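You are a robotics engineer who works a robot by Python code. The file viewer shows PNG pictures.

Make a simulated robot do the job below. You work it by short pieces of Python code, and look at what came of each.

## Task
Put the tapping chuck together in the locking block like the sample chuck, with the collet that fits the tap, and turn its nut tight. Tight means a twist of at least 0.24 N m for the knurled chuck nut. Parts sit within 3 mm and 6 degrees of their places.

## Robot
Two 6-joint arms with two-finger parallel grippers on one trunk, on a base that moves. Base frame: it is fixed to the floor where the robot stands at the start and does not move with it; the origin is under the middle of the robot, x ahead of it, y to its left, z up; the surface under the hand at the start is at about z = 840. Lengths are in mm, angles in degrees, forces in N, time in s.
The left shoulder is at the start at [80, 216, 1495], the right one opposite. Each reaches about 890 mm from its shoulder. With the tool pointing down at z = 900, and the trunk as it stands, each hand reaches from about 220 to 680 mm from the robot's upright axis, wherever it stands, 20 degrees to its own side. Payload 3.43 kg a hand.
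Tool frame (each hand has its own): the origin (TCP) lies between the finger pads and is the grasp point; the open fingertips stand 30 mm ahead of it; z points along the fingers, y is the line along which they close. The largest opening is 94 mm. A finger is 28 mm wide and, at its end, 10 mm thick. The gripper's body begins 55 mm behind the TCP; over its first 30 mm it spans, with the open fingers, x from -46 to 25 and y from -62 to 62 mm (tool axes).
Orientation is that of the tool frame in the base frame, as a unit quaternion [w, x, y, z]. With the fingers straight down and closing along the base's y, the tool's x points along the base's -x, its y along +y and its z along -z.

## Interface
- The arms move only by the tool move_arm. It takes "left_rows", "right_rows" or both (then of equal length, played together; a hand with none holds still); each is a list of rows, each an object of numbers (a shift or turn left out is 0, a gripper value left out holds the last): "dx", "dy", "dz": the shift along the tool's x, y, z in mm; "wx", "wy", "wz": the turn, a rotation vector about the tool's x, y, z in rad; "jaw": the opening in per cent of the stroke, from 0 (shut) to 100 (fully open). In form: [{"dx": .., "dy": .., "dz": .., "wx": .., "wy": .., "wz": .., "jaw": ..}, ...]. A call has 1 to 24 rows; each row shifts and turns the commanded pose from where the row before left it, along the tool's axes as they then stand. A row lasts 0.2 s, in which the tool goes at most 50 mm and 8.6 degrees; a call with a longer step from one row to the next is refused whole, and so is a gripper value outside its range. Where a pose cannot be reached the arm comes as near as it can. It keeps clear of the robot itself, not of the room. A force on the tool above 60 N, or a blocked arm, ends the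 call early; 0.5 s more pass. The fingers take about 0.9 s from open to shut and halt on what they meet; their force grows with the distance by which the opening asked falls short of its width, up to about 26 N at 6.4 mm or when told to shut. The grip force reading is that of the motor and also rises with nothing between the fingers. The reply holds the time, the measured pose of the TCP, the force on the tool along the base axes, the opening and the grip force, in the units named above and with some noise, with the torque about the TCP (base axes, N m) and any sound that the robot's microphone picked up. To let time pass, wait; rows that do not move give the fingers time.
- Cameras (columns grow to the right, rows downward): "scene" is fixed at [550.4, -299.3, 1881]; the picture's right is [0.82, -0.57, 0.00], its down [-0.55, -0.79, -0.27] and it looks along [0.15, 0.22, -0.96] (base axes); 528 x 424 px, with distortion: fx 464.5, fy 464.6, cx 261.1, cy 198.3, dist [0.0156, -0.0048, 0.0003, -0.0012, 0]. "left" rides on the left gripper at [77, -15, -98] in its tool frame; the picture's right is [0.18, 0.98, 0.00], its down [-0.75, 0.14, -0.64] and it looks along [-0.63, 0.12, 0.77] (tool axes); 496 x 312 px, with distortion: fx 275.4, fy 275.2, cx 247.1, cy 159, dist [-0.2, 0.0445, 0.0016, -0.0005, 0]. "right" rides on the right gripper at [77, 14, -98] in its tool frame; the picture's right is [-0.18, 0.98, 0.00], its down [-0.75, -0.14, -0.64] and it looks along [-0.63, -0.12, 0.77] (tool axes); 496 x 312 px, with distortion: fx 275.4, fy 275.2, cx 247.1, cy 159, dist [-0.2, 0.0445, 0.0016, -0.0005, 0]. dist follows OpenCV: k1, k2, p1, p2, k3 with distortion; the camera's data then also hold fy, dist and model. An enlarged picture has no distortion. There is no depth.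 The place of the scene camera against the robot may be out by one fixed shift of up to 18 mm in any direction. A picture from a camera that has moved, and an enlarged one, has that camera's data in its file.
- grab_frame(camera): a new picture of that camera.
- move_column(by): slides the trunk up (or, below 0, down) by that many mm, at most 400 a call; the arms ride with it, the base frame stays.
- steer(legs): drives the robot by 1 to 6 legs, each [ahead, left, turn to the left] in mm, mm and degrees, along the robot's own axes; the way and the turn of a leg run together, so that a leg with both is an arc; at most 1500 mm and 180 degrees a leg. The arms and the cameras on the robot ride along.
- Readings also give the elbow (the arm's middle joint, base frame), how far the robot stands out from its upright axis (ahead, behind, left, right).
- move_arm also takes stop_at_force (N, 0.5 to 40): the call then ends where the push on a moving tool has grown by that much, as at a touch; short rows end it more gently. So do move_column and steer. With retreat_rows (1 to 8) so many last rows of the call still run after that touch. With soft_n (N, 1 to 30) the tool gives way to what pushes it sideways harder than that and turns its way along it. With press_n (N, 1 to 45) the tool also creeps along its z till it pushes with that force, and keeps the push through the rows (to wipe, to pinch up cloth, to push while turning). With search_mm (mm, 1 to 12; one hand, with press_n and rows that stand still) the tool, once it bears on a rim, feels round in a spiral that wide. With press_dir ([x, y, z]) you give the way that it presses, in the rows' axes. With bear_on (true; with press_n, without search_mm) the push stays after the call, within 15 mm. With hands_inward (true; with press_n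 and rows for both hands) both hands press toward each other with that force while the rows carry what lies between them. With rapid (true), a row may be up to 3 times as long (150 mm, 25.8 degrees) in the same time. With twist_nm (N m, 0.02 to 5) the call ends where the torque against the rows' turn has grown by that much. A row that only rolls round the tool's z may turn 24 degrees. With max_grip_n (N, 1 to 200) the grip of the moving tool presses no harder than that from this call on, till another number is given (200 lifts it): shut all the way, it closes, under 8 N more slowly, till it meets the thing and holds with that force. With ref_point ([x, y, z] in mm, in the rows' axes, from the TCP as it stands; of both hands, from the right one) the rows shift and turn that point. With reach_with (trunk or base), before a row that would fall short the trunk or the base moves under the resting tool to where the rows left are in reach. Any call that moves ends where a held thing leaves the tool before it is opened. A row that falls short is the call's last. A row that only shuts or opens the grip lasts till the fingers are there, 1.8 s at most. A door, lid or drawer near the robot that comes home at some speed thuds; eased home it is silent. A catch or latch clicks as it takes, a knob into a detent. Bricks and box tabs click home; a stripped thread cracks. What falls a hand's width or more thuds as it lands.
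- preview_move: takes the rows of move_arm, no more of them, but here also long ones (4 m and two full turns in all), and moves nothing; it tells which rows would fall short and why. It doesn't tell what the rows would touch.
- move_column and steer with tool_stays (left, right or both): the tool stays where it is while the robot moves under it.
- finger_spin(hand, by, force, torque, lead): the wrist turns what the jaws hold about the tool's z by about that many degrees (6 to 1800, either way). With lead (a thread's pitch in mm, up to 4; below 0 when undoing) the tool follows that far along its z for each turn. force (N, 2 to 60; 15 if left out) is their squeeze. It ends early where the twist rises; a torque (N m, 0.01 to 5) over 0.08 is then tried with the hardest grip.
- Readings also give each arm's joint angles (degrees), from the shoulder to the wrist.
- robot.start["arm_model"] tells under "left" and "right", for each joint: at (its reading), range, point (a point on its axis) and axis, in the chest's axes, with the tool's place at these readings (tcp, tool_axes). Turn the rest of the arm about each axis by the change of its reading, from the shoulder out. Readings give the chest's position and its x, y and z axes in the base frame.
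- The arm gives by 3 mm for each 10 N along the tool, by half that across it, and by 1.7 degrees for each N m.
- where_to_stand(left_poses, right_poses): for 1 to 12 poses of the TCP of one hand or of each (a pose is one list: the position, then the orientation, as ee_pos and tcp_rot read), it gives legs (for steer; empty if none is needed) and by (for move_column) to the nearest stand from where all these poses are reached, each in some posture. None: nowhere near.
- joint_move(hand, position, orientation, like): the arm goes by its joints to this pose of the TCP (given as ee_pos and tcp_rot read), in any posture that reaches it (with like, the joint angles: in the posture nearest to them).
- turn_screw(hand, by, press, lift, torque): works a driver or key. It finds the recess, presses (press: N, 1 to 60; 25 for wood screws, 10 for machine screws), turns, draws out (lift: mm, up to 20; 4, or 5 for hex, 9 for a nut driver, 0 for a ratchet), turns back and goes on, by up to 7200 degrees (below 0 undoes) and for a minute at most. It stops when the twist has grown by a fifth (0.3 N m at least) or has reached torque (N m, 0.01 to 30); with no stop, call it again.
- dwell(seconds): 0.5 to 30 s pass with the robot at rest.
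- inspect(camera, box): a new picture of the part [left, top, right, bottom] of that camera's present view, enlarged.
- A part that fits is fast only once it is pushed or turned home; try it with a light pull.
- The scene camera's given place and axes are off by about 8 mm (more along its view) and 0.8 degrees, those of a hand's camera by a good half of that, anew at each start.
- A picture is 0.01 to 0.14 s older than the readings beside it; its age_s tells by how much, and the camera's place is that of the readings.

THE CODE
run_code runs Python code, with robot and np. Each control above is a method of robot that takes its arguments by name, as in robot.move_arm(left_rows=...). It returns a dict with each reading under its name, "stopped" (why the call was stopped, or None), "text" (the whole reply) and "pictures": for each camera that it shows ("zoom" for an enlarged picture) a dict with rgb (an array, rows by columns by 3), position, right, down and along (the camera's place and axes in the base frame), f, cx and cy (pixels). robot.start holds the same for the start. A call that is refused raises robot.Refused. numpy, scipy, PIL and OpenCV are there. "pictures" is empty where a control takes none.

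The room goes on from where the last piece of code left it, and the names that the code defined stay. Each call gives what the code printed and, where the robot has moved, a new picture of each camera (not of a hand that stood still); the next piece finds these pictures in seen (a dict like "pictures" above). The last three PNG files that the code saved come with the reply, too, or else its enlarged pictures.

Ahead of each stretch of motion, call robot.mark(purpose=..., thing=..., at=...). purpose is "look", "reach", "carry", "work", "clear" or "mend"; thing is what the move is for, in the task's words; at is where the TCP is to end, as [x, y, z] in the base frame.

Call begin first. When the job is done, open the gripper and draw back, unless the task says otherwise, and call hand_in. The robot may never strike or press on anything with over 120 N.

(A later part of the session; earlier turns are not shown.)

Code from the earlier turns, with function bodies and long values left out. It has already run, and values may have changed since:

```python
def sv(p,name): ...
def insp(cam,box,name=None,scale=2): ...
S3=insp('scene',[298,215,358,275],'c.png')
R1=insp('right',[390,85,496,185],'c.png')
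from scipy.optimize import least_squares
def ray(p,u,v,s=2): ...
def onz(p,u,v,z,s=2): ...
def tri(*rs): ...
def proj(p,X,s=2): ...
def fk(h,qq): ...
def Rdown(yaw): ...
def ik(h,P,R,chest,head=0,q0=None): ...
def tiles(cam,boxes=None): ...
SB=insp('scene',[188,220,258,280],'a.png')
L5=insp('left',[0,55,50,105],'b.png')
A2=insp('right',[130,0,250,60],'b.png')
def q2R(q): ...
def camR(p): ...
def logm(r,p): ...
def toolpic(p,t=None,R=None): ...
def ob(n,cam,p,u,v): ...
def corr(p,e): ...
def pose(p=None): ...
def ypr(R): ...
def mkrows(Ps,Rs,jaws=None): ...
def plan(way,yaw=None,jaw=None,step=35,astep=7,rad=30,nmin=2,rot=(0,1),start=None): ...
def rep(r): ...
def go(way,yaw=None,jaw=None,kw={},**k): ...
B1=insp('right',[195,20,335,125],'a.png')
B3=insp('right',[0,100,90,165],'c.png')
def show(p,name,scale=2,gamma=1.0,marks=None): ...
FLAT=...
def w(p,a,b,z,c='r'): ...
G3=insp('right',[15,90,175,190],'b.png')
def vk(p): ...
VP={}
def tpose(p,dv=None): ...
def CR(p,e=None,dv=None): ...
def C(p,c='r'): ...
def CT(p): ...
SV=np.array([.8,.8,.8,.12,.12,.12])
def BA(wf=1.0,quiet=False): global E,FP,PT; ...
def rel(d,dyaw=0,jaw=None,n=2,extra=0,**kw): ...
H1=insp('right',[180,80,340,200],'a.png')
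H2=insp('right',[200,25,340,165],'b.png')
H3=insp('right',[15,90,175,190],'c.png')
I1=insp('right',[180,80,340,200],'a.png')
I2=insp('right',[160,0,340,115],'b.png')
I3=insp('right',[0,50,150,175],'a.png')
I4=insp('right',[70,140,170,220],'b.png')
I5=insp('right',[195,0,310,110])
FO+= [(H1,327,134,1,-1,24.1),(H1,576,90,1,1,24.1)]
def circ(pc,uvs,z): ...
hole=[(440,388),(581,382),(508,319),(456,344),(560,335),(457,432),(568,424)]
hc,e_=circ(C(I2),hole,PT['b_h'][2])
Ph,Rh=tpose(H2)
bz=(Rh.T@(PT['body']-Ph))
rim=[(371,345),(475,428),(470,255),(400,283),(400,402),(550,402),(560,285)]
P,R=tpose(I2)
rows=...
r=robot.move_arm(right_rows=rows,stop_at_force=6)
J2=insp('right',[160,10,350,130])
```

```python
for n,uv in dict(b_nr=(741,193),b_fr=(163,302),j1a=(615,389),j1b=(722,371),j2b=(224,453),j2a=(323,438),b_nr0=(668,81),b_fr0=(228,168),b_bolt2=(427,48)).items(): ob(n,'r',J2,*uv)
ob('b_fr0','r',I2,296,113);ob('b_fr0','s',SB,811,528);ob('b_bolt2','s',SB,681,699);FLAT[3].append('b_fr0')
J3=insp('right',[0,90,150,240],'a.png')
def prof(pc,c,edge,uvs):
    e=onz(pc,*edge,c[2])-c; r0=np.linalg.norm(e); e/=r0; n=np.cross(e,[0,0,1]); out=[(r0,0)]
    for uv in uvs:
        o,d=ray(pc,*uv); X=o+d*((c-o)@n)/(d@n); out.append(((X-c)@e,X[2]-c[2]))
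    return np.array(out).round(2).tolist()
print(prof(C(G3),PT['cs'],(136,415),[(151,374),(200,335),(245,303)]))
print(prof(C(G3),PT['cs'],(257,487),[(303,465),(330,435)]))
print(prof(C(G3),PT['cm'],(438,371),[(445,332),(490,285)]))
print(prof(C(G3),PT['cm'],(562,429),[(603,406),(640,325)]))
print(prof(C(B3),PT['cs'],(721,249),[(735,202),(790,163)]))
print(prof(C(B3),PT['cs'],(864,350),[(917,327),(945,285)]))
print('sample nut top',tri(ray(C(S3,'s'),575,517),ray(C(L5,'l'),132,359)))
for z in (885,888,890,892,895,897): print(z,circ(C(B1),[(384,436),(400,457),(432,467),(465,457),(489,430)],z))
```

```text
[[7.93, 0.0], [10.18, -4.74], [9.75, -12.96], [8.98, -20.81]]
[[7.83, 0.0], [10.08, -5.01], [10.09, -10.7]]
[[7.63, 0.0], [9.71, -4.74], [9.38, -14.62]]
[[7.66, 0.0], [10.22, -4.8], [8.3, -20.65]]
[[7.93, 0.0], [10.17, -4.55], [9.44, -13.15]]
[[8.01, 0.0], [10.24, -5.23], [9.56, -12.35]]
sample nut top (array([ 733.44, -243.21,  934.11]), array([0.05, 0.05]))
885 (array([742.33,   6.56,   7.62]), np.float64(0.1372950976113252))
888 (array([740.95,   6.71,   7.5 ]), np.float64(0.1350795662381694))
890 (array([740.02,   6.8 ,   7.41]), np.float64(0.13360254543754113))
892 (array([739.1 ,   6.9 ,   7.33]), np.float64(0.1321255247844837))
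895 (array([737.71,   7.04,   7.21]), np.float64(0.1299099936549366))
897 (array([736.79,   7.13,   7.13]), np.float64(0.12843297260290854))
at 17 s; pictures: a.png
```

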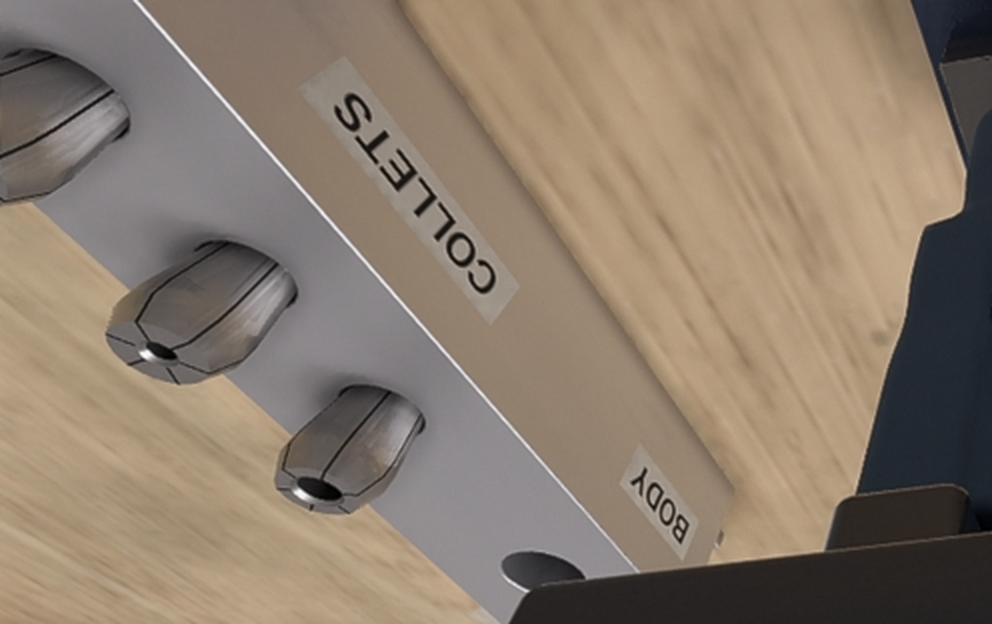

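```python
for n,uv in dict(cm=(158,353),cb=(316,491),lab_c1=(343,56),lab_c2=(521,288),lab_c3=(491,327),rk_bn0=(735,490),lab_b1=(700,526),lab_b2=(683,563)).items(): ob(n,'r',J3,*uv)
BA(quiet=['cm','b_h','taph','tapt','nut','b_nr','b_fr'])
P,R=tpose(J2); print(P,ypr(R)); BODY=P+R@np.array([-0.35,-0.13,8.94]); print('body top',BODY)
robot.mark(purpose='clear',thing='chuck body',at=[float(P[0]),float(P[1]),975])
r=robot.move_arm(right_rows=[{'jaw':42}]); rep(r)
c=PT['cm']
robot.mark(purpose='reach',thing='collet that fits the tap',at=[float(c[0]),float(c[1]),float(c[2]+19.5)])
r=go([[P[0],P[1],982],[c[0],c[1],968],[c[0],c[1],c[2]+21]],90,42,rad=18,start=(P,R))
K1=insp('right',[180,80,340,200],'a.png')
K2=insp('right',[130,0,370,150],'b.png')
```

```text
[[-5.   -2.27  0.71  0.05  0.18  0.14]
 [ 2.91 -3.64 -6.45 -0.19  0.09 -0.45]
 [-8.67 14.29 16.96  0.72 -0.8   0.16]] [13.57  0.75 29.97] 127.08706832004971
[ 362.8 -293.5 1098.7] [-0.21 -0.3   0.01 -0.02  0.01  0.06]
[ 659.3   21.5 1072.3] [-0.5  -1.68  0.9  -0.04 -0.09 -0.08]
[ 658.3   20.1 1029.2] [ 0.39  0.46 -0.44  0.01  0.06  0.02]
[ 657.1   21.2 1028.2] [ 0.38  0.28  0.34 -0.    0.09  0.01]
[ 539.8 -178.4 1095.7] [ 0.84  1.43  0.6   0.2  -0.02 -0.07]
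[ 540.4 -178.7 1033.6] [-0.2   0.34 -0.88 -0.17  0.07  0.01]
[ 506.9  -68.2 1098.2] [-0.42 -0.6  -0.53  0.01 -0.07  0.07]
cm [734.46 -98.1  909.35] [('s', 0.28), ('l', 0.09), ('r', 0.04), ('r', 0.1), ('r', 0.13), ('r', 0.06), ('r', 0.09), ('r', 0.11)]
taph [ 733.76 -187.89  887.45] [('s', 0.07), ('l', 0.11), ('r', 0.08)]
tapt [ 733.79 -187.7   926.99] [('s', 0.35), ('l', 0.24), ('r', 0.11)]
nut [ 935.43 -381.12  864.02] [('s', 0.23), ('l', 0.27), ('r', 0.19)]
b_nr [ 522.49 -136.53  891.54] [('s', 0.15), ('r', 0.13), ('r', 0.04), ('r', 0.14)]
b_h [ 554.27 -101.93  891.5 ] [('s', 0.08), ('r', 0.02)]
b_fr [ 585.69 -136.88  891.54] [('r', 0.14), ('s', 0.28), ('r', 0.19)]
[ 554.58 -101.84  934.31] [89.95 -0.1  -0.21]
body top [ 554.73 -101.53  925.37]
t 17.6 stop: None | P [ 553.14 -101.9   934.58] ypr [90.02 -0.15 -0.12] read [553.0, -101.1, 934.0] F [0.0, 0.9, -0.4] T [0.0, -0.01, 0.01] open 39.9 gf 0.1 q [25.8, -7.6, 0.0, 105.9, -0.2, -98.2, -55.4] chest [71.3, -237.3, 1494.7]
{'left_mean force': [0.05, -0.16, -0.04], 'right_mean force': [0.35, -0.32, -0.34], "right joints allow a turn about the tool's z of": [220.0, -110.0]}
t 20.0 stop: None | P [735.11 -97.67 930.31] ypr [89.94 -0.13 -0.09] read [732.7, -98.3, 929.4] F [0.4, 0.5, 0.4] T [0.02, 0.0, 0.0] open 39.9 gf 0.1 q [38.0, 18.7, 0.0, 73.0, -0.2, -91.6, -67.6] chest [71.1, -237.7, 1494.7]
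{"right joints allow a turn about the tool's z of": [240.0, -100.0]}
at 20 s; pictures: scene, right, a.png, b.png
```

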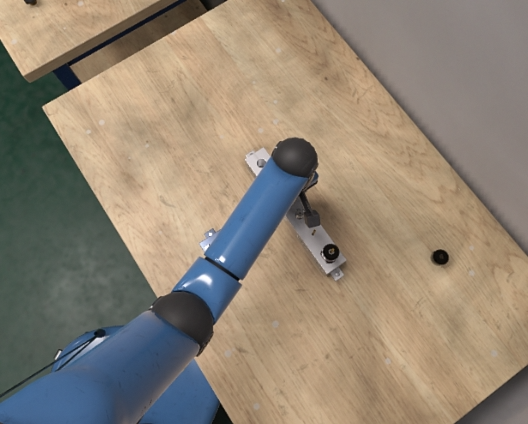

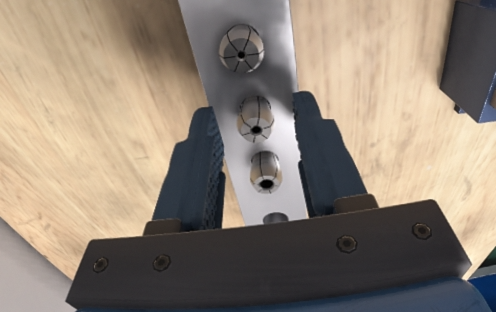

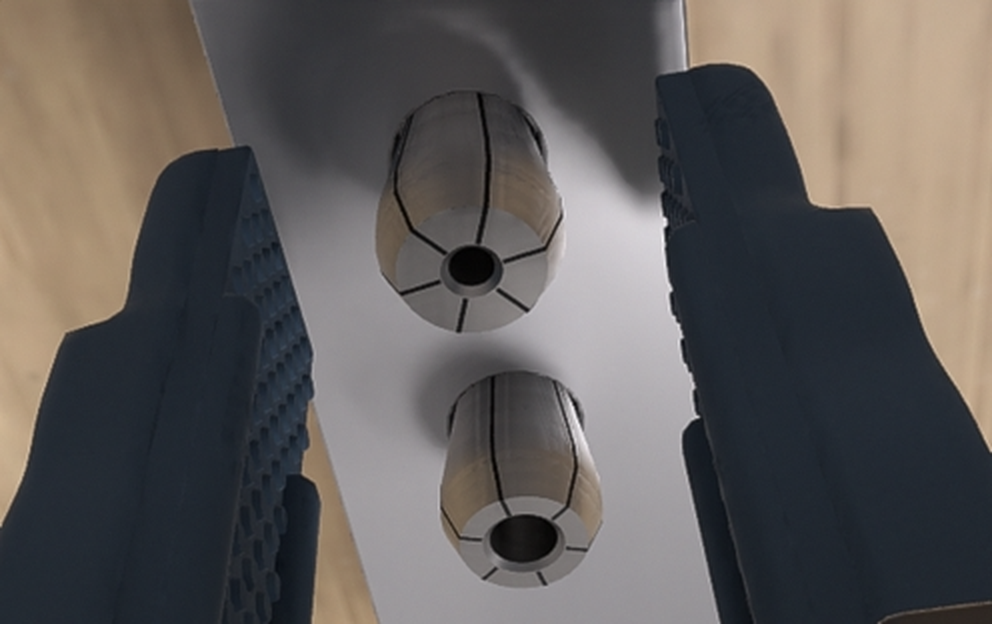

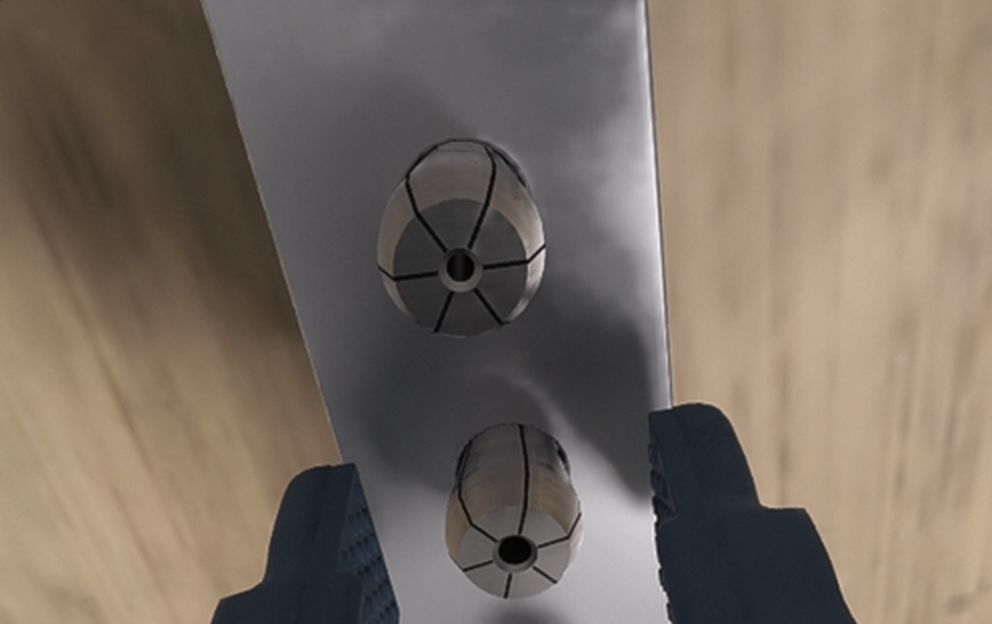

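```python
def loc(obs):
    p0=obs[0][0]
    def res(dv):
        out=[]
        for p,X,u,v in obs:
            X=PT[X] if isinstance(X,str) else X
            pc=CR(p,None,dv); dist=(X-pc['position'])@pc['along']; out+=list((proj(pc,X)-[u,v])*dist/(2*p['f'])/0.15)
        return np.r_[out,dv/(SV*[2,2,2,1,1,1])]
    s=least_squares(res,np.zeros(6)); VP[vk(p0)]=s.x; P,R=tpose(p0)
    print('loc',P,ypr(R),'dv',s.x,'res',s.fun[:-6]*.15); return P,R
P,R=loc([(K1,'cm',471,269.5),(K1,'cb',523,542),(K2,'cs',460,269)])
d=PT['cm']+[0,0,19.7]-P; print(d,R.T@(PT['cm']-P))
assert np.linalg.norm(d)<4
robot.mark(purpose='reach',thing='collet that fits the tap',at=(P+d).tolist())
r=rel(d,jaw=0,n=1,extra=2)
K3=insp('right',[180,80,340,200],'a.png')
K4=insp('right',[130,0,370,150],'b.png')
```

```text
loc [734.1  -97.92 930.51] [89.96 -0.13 -0.09] dv [-1.01 -0.25  0.2  -0.    0.    0.01] res [ 0.    0.02  0.02 -0.01 -0.02 -0.01]
[ 0.36 -0.17 -1.46] [ 0.14 -0.31 21.16]
t 20.7 stop: None | P [734.75 -96.21 929.84] ypr [90.5  -0.07 -0.13] read [734.2, -97.7, 929.7] F [-0.4, 0.4, 0.3] T [0.01, 0.04, -0.01] open 18.9 gf 25.7 q [38.0, 18.7, 0.0, 72.8, -0.2, -91.5, -68.1] chest [71.4, -237.6, 1494.7]
{'left_mean force': [-0.39, -0.05, 0.44], 'right_mean force': [-0.05, 0.11, 0.39], "right joints allow a turn about the tool's z of": [240.0, -100.0]}
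at 21 s; pictures: scene, right, a.png, b.png
```

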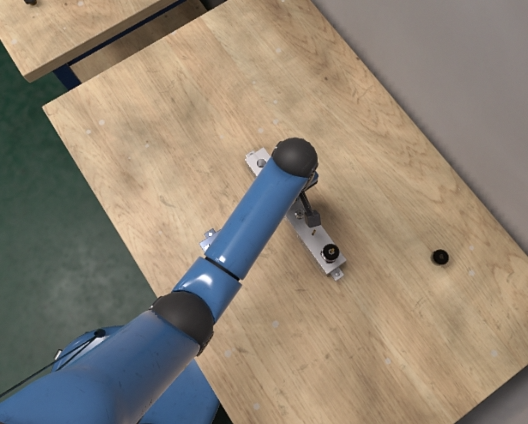

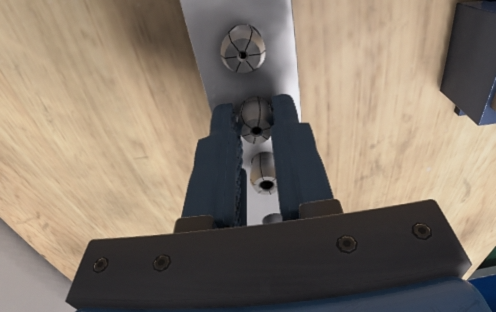

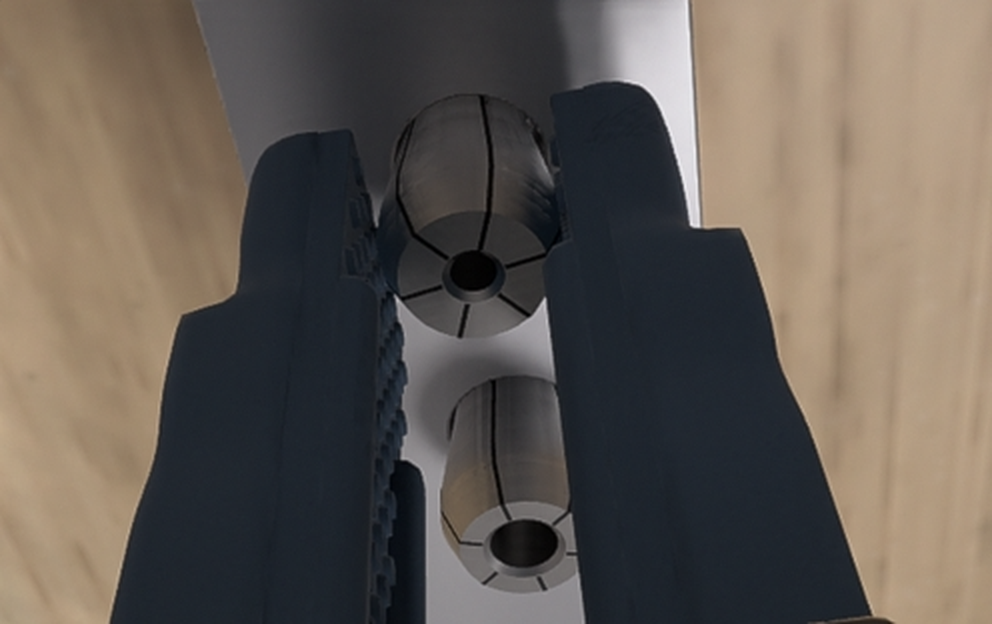

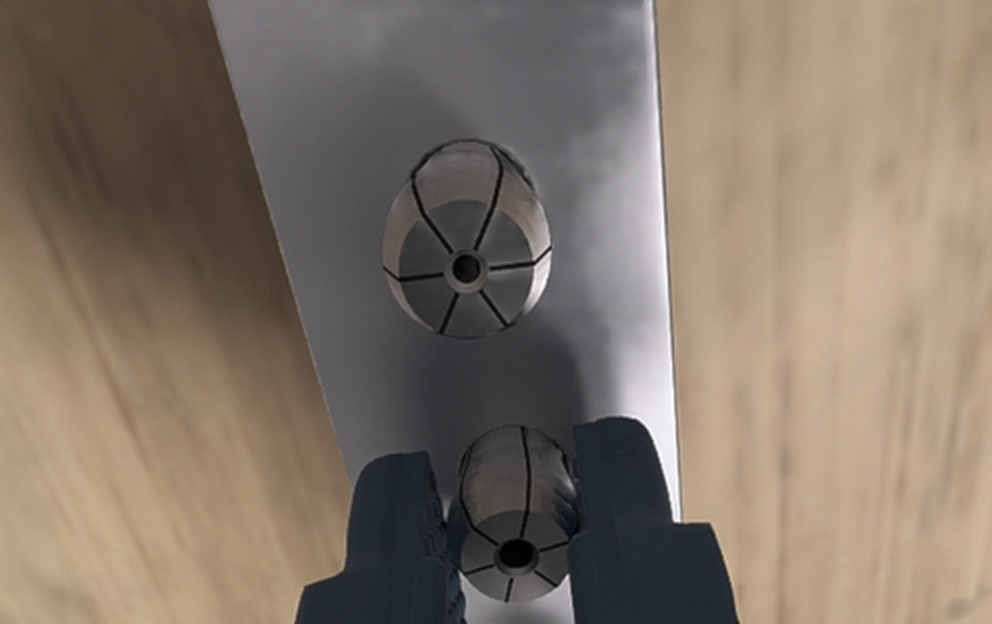

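```python
P,R=loc([(K3,'cm',473,274.5),(K3,'cb',524,547),(K4,'cs',465.5,270)])
COLT=R.T@(PT['cm']-P); print(COLT)
robot.mark(purpose='carry',thing='collet that fits the tap',at=[554.5,-101.7,956])
r=go([[P[0],P[1],998],[554.5,-101.7,993]],90,None,rad=35,start=(P,Rdown(90)))
M1=insp('right',[180,50,340,170]);show(M1,'a.png',gamma=.7)
M2=insp('right',[160,0,340,115]);show(M2,'b.png',gamma=.7)
```

```text
loc [734.43 -97.84 929.55] [90.46 -0.07 -0.12] dv [-0.32 -1.63 -0.29  0.01  0.   -0.04] res [ 0.12 -0.06 -0.1   0.04 -0.02  0.  ]
[ 0.21 -0.   20.2 ]
t 23.0 stop: None | P [ 554.01 -102.46  992.43] ypr [90.56 -0.03 -0.06] read [552.1, -100.9, 992.1] F [-0.5, 0.5, 0.2] T [0.0, 0.0, -0.02] open 18.7 gf 26.0 q [25.9, -6.5, 0.0, 115.3, -0.2, -108.8, -56.1] chest [71.8, -237.5, 1494.7]
{"right joints allow a turn about the tool's z of": [220.0, -110.0]}
at 23 s; pictures: scene, right, a.png, b.png
```

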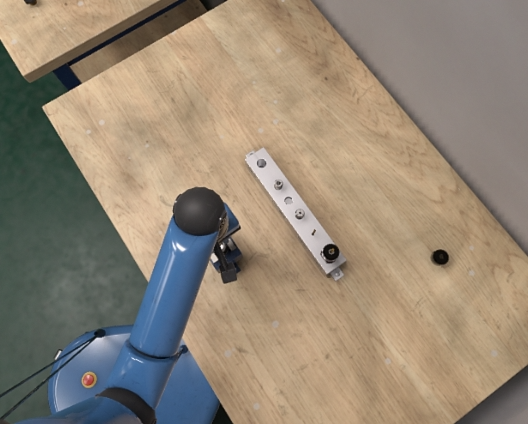

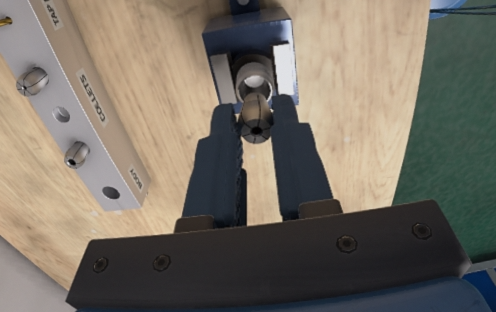

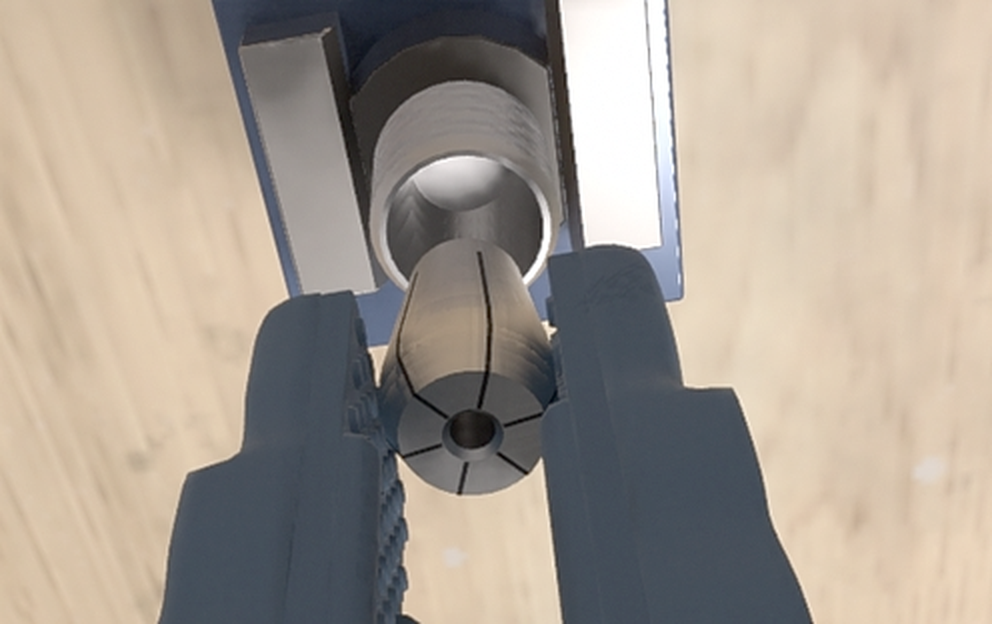

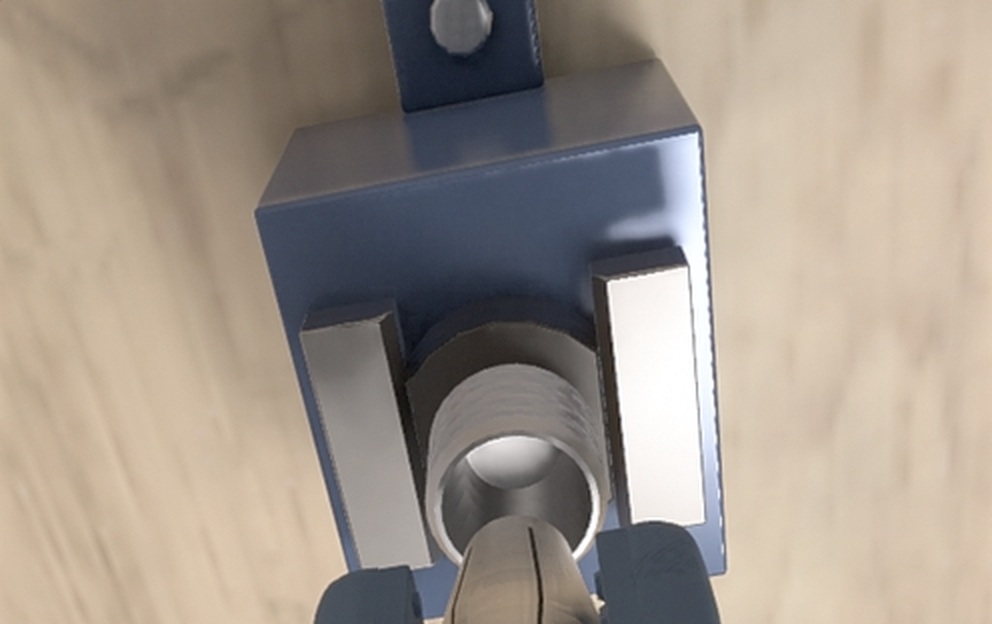

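```python
P,R=loc([(M2,'b_nr',702,127),(M2,'b_fr',254,212),(M2,'j1a',607,281),(M2,'j1b',687,266),(M2,'j1c',705,524),(M2,'j2b',301,333),(M2,'j2a',379,320),(M2,'b_nl',727,573),(M2,'b_nr0',659,58),(M2,'b_fr0',296,129),(M2,'b_bolt2',461,25)])
bc,e_=circ(C(M1),[(387,228),(543,225),(465,156),(410,178),(520,176),(406,277),(526,274)],925.6); print(bc,e_)
BODY=np.r_[bc[:2],925.6]
bt=R.T@(BODY-P); ct=onz(CT(M1),472,434,20.2); print(bt,ct)
for zz in (48,50,52): print(zz,circ(CT(M1),[(420,258),(440,243),(465,237),(492,242),(511,255)],zz))
d=bt-ct; assert np.linalg.norm(d[:2])<3
robot.mark(purpose='carry',thing='collet that fits the tap',at=[554.5,-101.7,955.8])
rows=[{'dx':float(d[0]),'dy':float(d[1]),'dz':8},{'dz':10},{'dz':10},{'dz':5},{'dz':2},{'dz':1.5},{'dz':1},{'dz':1},{'dz':1},{'dz':1}]
r=robot.move_arm(right_rows=rows,stop_at_force=4); rep(r)
M3=insp('right',[180,50,340,170]);show(M3,'a.png',gamma=.7)
M4=insp('right',[160,10,350,130]);show(M4,'b.png',gamma=.7)
```

```text
loc [ 554.47 -101.65  992.29] [90.51 -0.19 -0.13] dv [ 0.46  0.82 -0.14 -0.08 -0.15 -0.05] res [ 0.01 -0.01  0.09 -0.09  0.01  0.18  0.02  0.02  0.03 -0.16  0.09  0.11  0.04  0.11 -0.07  0.07 -0.21  0.14 -0.06  0.06  0.06 -0.42]
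[ 554.33 -101.92   10.19] 0.0534647431187274
[ 0.12  0.36 66.69] [-0.   -0.15 20.2 ]
48 (array([1.54, 0.22, 6.98]), np.float64(0.00489332796926778))
50 (array([0.47, 0.09, 7.07]), np.float64(0.0049610989563957375))
52 (array([-0.6 , -0.03,  7.17]), np.float64(0.00502887005373065))
t 25.8 stop: stopped in row 9 (right hand): the force on the tool changed by as much as was asked; the commanded pose now lies on the row's line, as far along as the tool got | P [ 552.65 -101.96  955.54] ypr [90.51 -0.01 -0.05] read [553.1, -102.1, 956.3] F [-0.2, -0.7, 1.0] T [0.0, 0.01, -0.01] open 18.7 gf 26.1 q [25.9, -7.4, 0.0, 109.6, -0.2, -102.2, -56.1] chest [71.5, -237.6, 1494.6]
{"right joints allow a turn about the tool's z of": [220.0, -110.0], 'stopped in row 9 (right hand)': "the force on the tool changed by as much as was asked; the commanded pose now lies on the row's line, as far along as the tool got"}
at 26 s; pictures: scene, right, a.png, b.png
```

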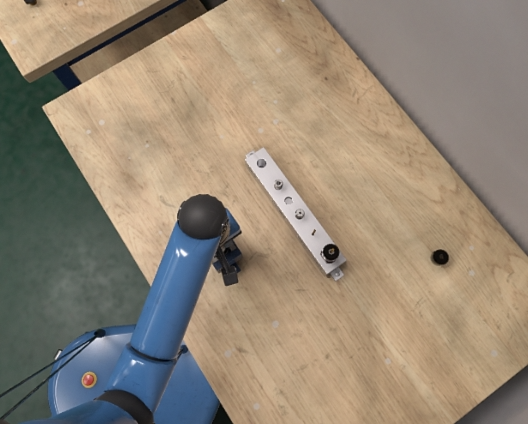

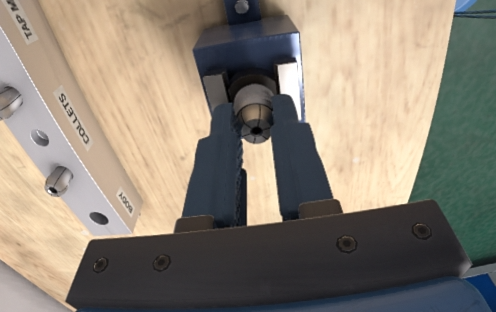

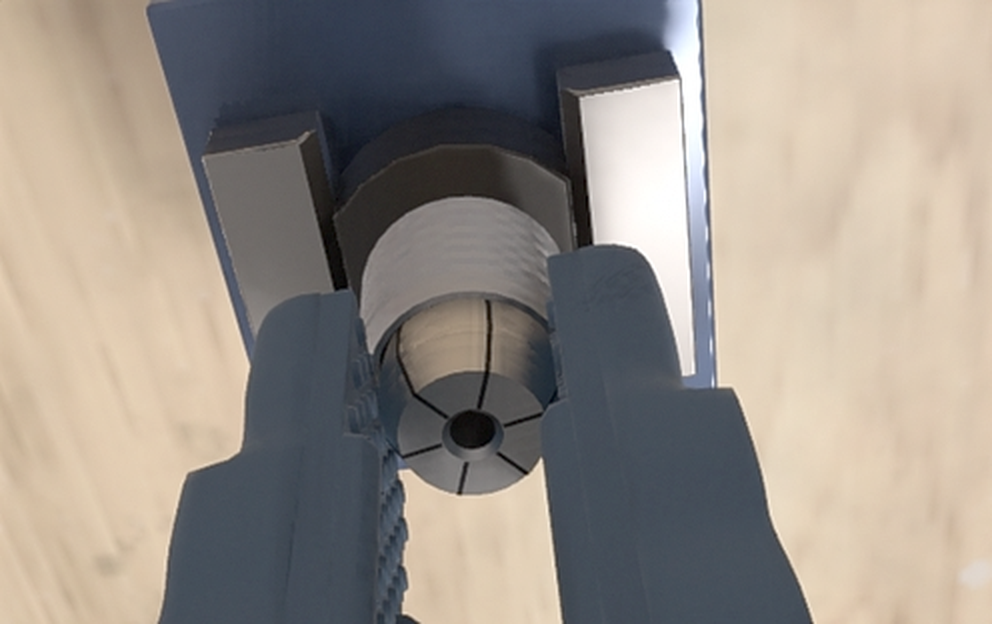

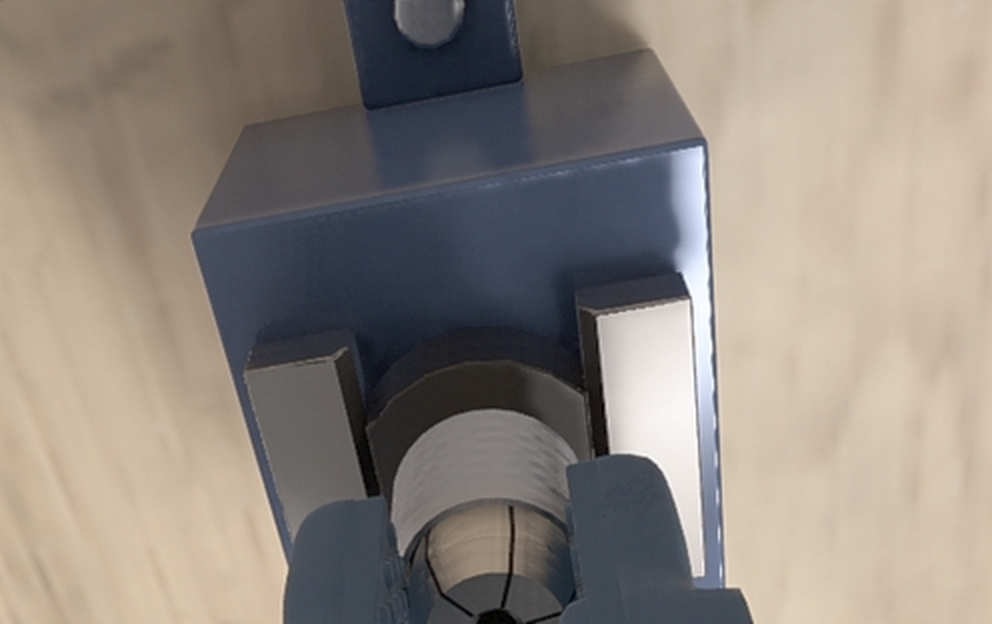

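```python
P,R=loc([(M4,'b_nr',708,140),(M4,'b_fr',191,234),(M4,'j1a',596,317),(M4,'j1b',690,299),(M4,'j2b',245,373),(M4,'j2a',334,359),(M4,'b_nr0',652,48),(M4,'b_fr0',245,125),(M3,'j1c',695,375)])
print('collet top',P+R@onz(CT(M3),472,434,20.2))
print('sample tap top',tri(ray(C(S3,'s'),604,485),(np.array([733.44,-243.2,900]),np.array([0,0,1.]))),onz(C(S3,'s'),575,517,934.1))
robot.mark(purpose='clear',thing='collet that fits the tap',at=[float(P[0]),float(P[1]),985])
r=robot.move_arm(right_rows=[{'jaw':33}]); rep(r)
M5=insp('right',[180,50,340,170]);show(M5,'a.png',gamma=.7)
```

```text
loc [ 554.07 -101.73  955.66] [90.56 -0.19 -0.05] dv [ 1.43  0.23  0.13 -0.   -0.17  0.05] res [-0.01 -0.04 -0.03 -0.07  0.13  0.   -0.02  0.04  0.04  0.02  0.06  0.01 -0.27  0.01  0.01 -0.02  0.08  0.05]
collet top [ 554.29 -101.75  935.47]
sample tap top (array([ 733.5 , -243.41,  961.96]), array([0.22, 0.22])) [ 733.5  -243.13  934.1 ]
t 26.6 stop: None | P [ 552.32 -102.45  955.06] ypr [90.49 -0.05 -0.04] read [552.8, -102.5, 955.9] F [0.4, 0.3, -0.7] T [-0.01, 0.01, -0.01] open 30.8 gf 0.0 q [25.9, -7.5, 0.0, 109.6, -0.2, -102.0, -56.1] chest [71.4, -237.7, 1494.7]
{'left_mean force': [0.41, -0.28, 0.06], 'right_mean force': [0.12, 0.0, 0.58], "right joints allow a turn about the tool's z of": [220.0, -110.0]}
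at 27 s; pictures: scene, right, a.png
```

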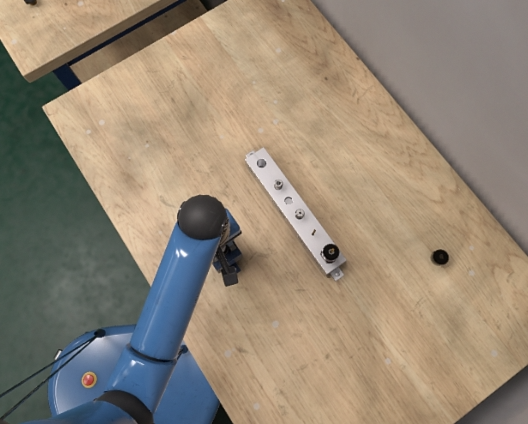

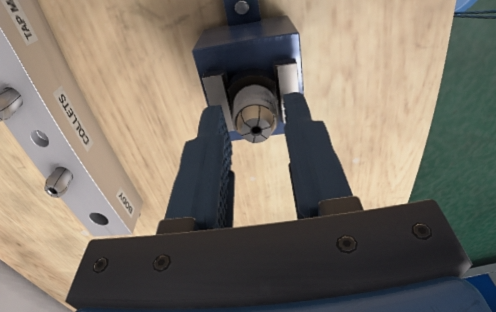

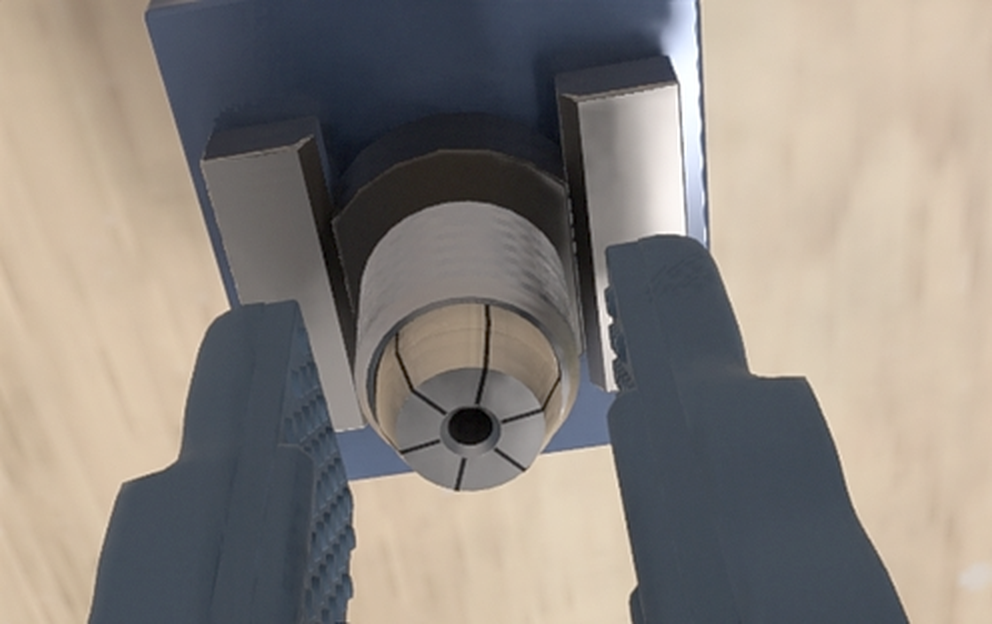

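```python
P,R=loc([(M5,'b_fr',145,12),(M5,'j1a',578,101),(M5,'j1b',677,83),(M5,'j2b',202,161),(M5,'j2a',297,146),(M5,'j2d',361,428)])
print(tri(ray(C(M5),469.5,430),(BODY,np.array([0,0,1.]))))
print(circ(C(M5),[(397,432),(546,428),(470,368),(470,490),(412,391),(525,470),(403,453),(541,409)],934.4))
t=PT['tapt']
robot.mark(purpose='reach',thing='tap',at=[float(t[0]),float(t[1]),935])
r=go([[P[0],P[1],985],[t[0],t[1],978],[t[0],t[1],936.5]],90.5,33,rad=16,start=(P,R))
N1=insp('right',[180,70,340,190],'a.png')
N2=insp('right',[110,0,390,225],'b.png')
```

```text
loc [ 553.9  -101.81  955.01] [90.58 -0.08 -0.12] dv [ 1.58  0.64 -0.05 -0.08 -0.03  0.08] res [-0.22  0.04  0.05  0.09  0.08 -0.02 -0.04  0.11  0.02  0.1   0.1  -0.31]
(array([ 554.32, -101.92,  934.11]), array([0.01, 0.01]))
(array([ 554.15, -101.98,    7.7 ]), np.float64(0.12333929870744598))
t 29.0 stop: None | P [ 733.56 -189.4   936.71] ypr [90.52 -0.15 -0.02] read [733.2, -188.2, 936.6] F [0.3, -0.4, 0.1] T [-0.03, 0.03, 0.0] open 30.8 gf 0.1 q [48.9, 13.9, 0.0, 81.0, -0.1, -94.8, -79.1] chest [71.2, -237.5, 1494.7]
{"right joints allow a turn about the tool's z of": [250.0, -90.0]}
at 29 s; pictures: scene, right, a.png, b.png
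```

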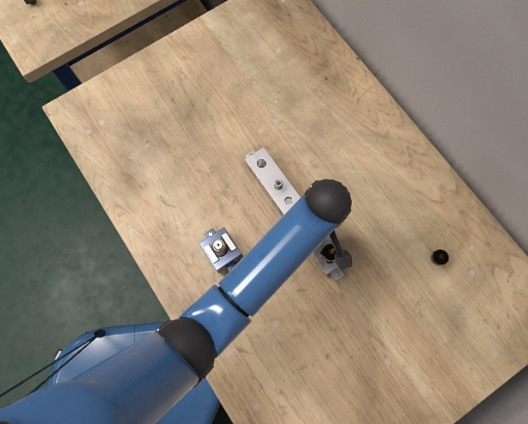

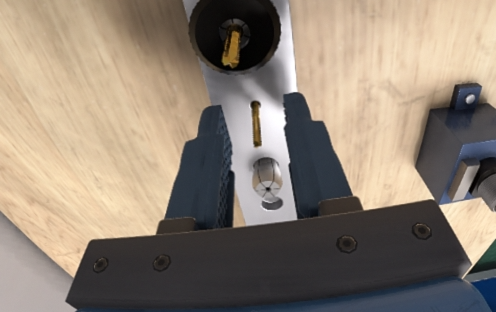

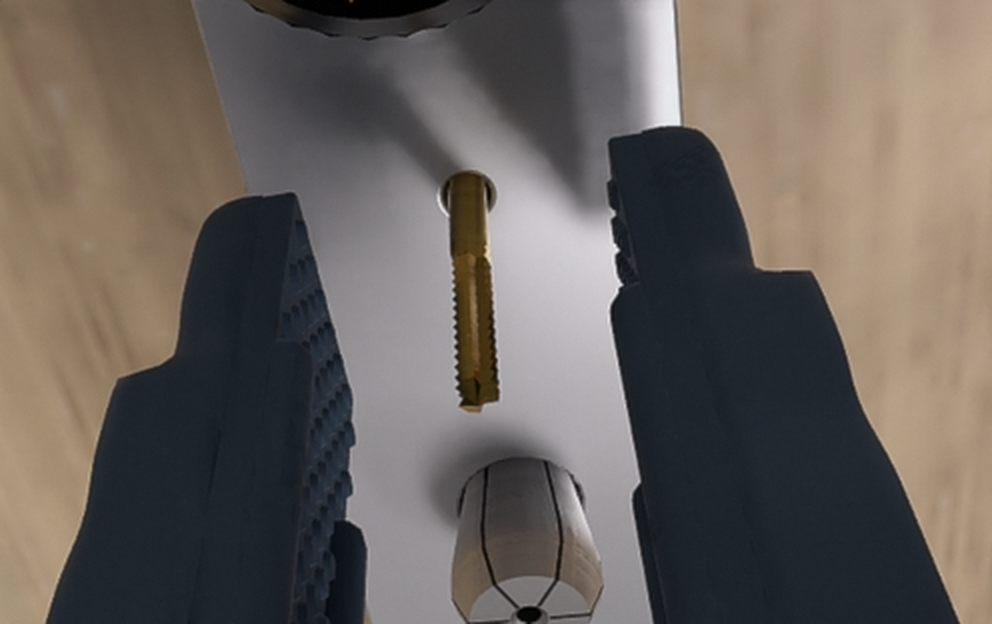

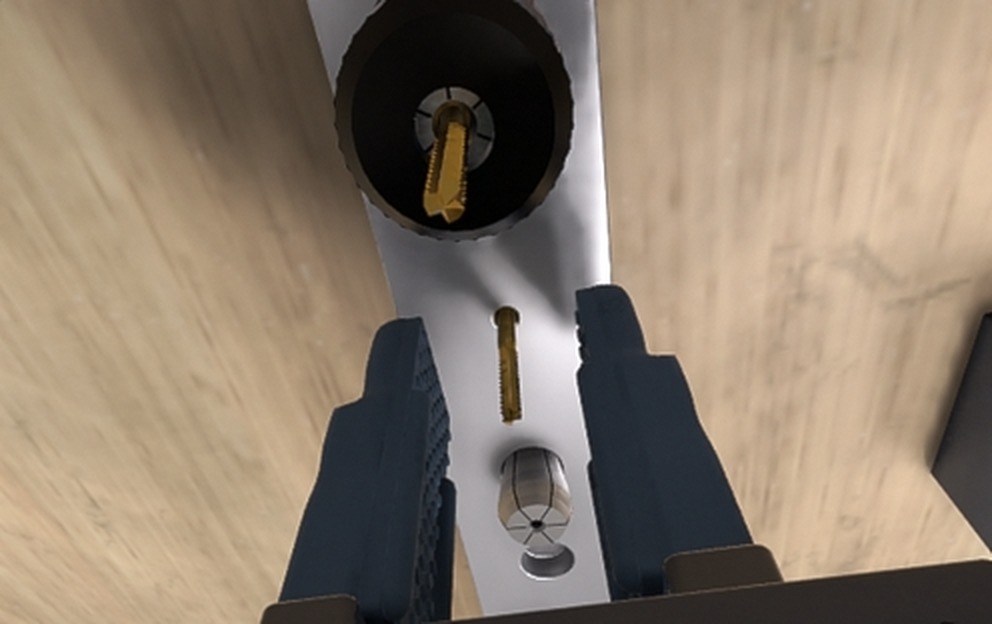

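```python
N3=insp('right',[400,70,496,230],'c.png')
P,R=loc([(N1,'taph',467,197),(N1,'tapt',478,394),(N1,'cs',530,618),(N2,'cs',536.5,525),(N2,np.array([733.47,-243.17,934.1]),455,131),(N2,'b_fr0',986,313)])
print('sample tap',tri(ray(C(N2),446,199),ray(C(S3,'s'),604,485)))
print('sample nut',circ(C(N2),[(335,110),(575,105),(455,240),(370,205),(540,203),(370,18),(540,15)],931))
d=np.r_[PT['tapt'][:2]*.7+PT['taph'][:2]*.3,934.5]-P; print(d,R.T@(PT['tapt']-P),R.T@(PT['taph']-P))
assert np.linalg.norm(d)<4
robot.mark(purpose='reach',thing='tap',at=(P+d).tolist())
r=rel(d,jaw=0,n=1,extra=2)
N4=insp('right',[180,70,340,190]);show(N4,'a.png',gamma=.7)
N5=insp('right',[110,0,390,225],'b.png')
```

```text
loc [ 733.68 -188.62  936.83] [90.48 -0.18 -0.08] dv [ 0.13  0.78  0.11 -0.07 -0.03 -0.05] res [ 0.21 -0.07  0.04  0.33 -0.1  -0.14  0.02 -0.   -0.11 -0.11 -0.06 -0.  ]
sample tap (array([ 733.27, -243.71,  962.75]), array([0.12, 0.12]))
sample nut (array([ 733.47, -243.08,   16.92]), np.float64(0.495716177225745))
[ 0.1   0.86 -2.33] [-0.93 -0.09  9.84] [-0.8   0.07 49.37]
t 29.7 stop: None | P [ 734.6 -186.7  936. ] ypr [89.94 -0.24 -0.05] read [732.5, -186.7, 934.4] F [-1.1, -0.2, 1.7] T [0.01, 0.03, 0.03] open 3.3 gf 25.8 q [48.8, 13.9, 0.0, 80.8, -0.1, -94.5, -78.4] chest [71.4, -237.6, 1494.7]
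{'left_mean force': [0.06, 0.01, 0.27], 'right_mean force': [-0.11, 0.08, 0.01], "right joints allow a turn about the tool's z of": [250.0, -90.0]}
at 30 s; pictures: scene, right, c.png, a.png, b.png
```

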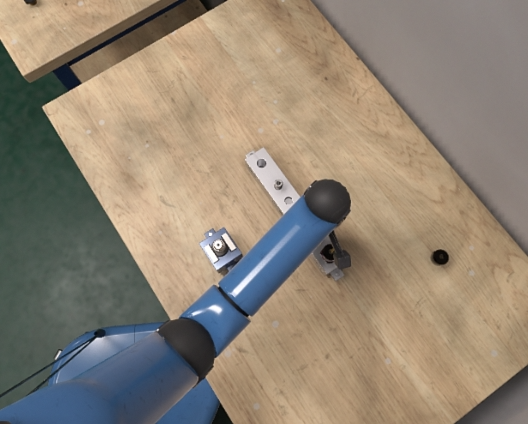

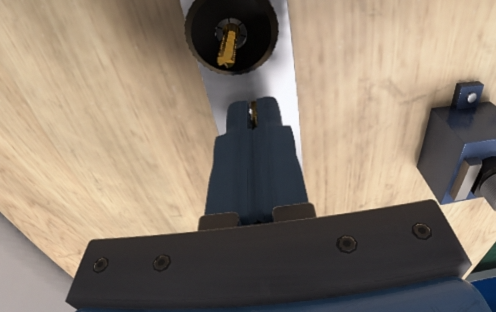

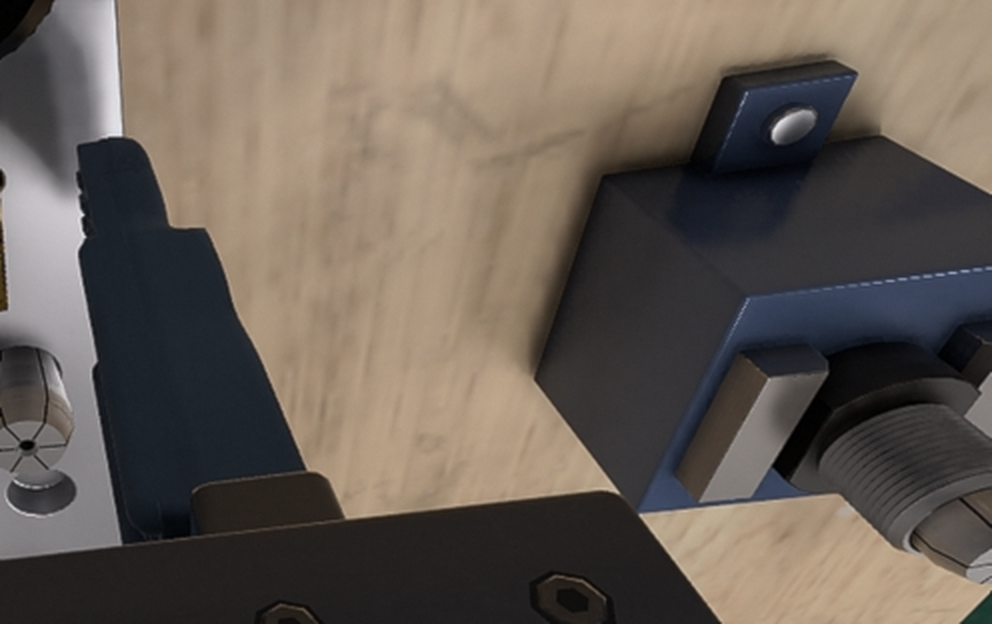

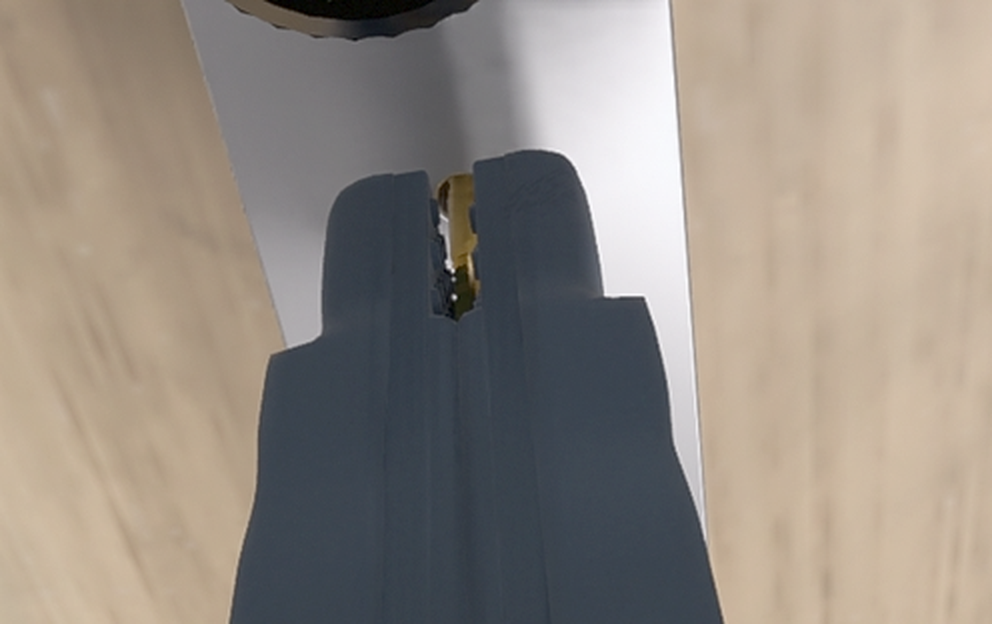

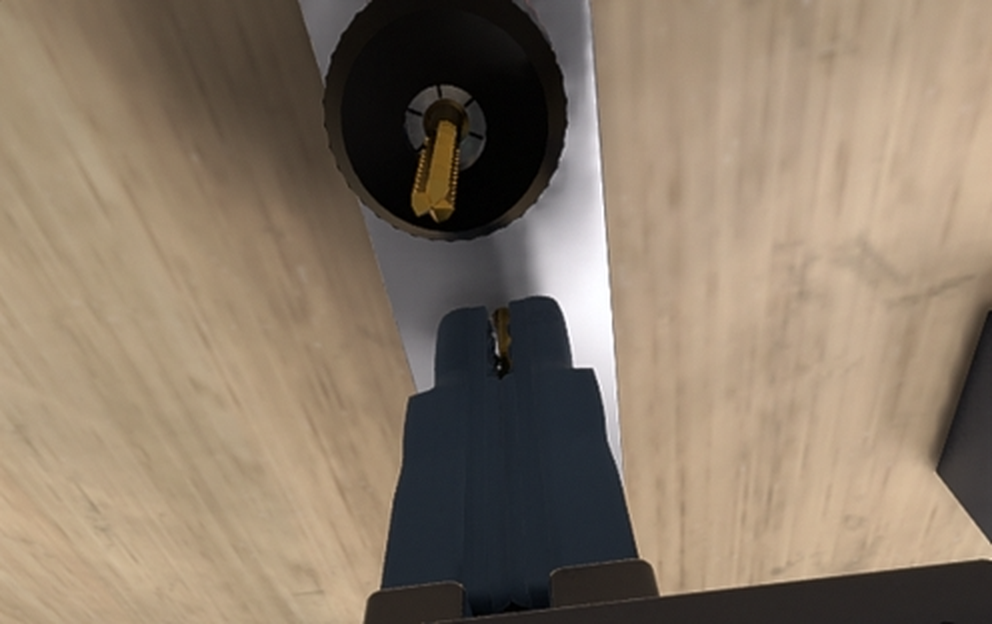

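```python
P,R=loc([(N5,np.array([733.27,-243.71,962.75]),433,198),(N5,np.array([733.47,-243.17,934.1]),446,129),(N5,'b_fr0',991,310)])
TAPT=R.T@(PT['tapt']-P); TAPH=R.T@(PT['taph']-P); print(TAPT,TAPH)
way=[[P[0],P[1],1020],[554.3,-101.9,1015]]
rows=plan(way,None,None,rad=40,start=(P,Rdown(90.1))); print(robot.preview_move(right_rows=rows)['text'])
robot.mark(purpose='carry',thing='tap',at=[554.3,-101.9,974.5])
r=robot.move_arm(right_rows=rows); rep(r)
O1=insp('right',[210,40,296,110]);show(O1,'a.png',gamma=.7)
O2=insp('right',[160,0,340,115]);show(O2,'b.png',gamma=.7)
O3=insp('right',[0,40,170,215],'c.png')
```

```text
loc [ 733.21 -187.88  935.45] [89.98 -0.27 -0.12] dv [-1.39 -1.19 -0.54 -0.07 -0.02  0.04] res [ 0.03  0.08 -0.02 -0.06 -0.   -0.03]
[-0.2  -0.54  8.47] [-0.09 -0.32 48.  ]
every row is in reach
t 32.2 stop: None | P [ 555.23 -102.76 1013.49] ypr [89.97  0.01  0.15] read [555.1, -101.5, 1014.3] F [-0.8, 0.1, 0.5] T [0.02, 0.0, 0.03] open 3.1 gf 26.1 q [26.2, -5.7, 0.0, 118.5, 0.1, -112.7, -55.8] chest [71.5, -237.6, 1494.7]
{"right joints allow a turn about the tool's z of": [220.0, -110.0]}
at 32 s; pictures: scene, right, a.png, b.png, c.png
```

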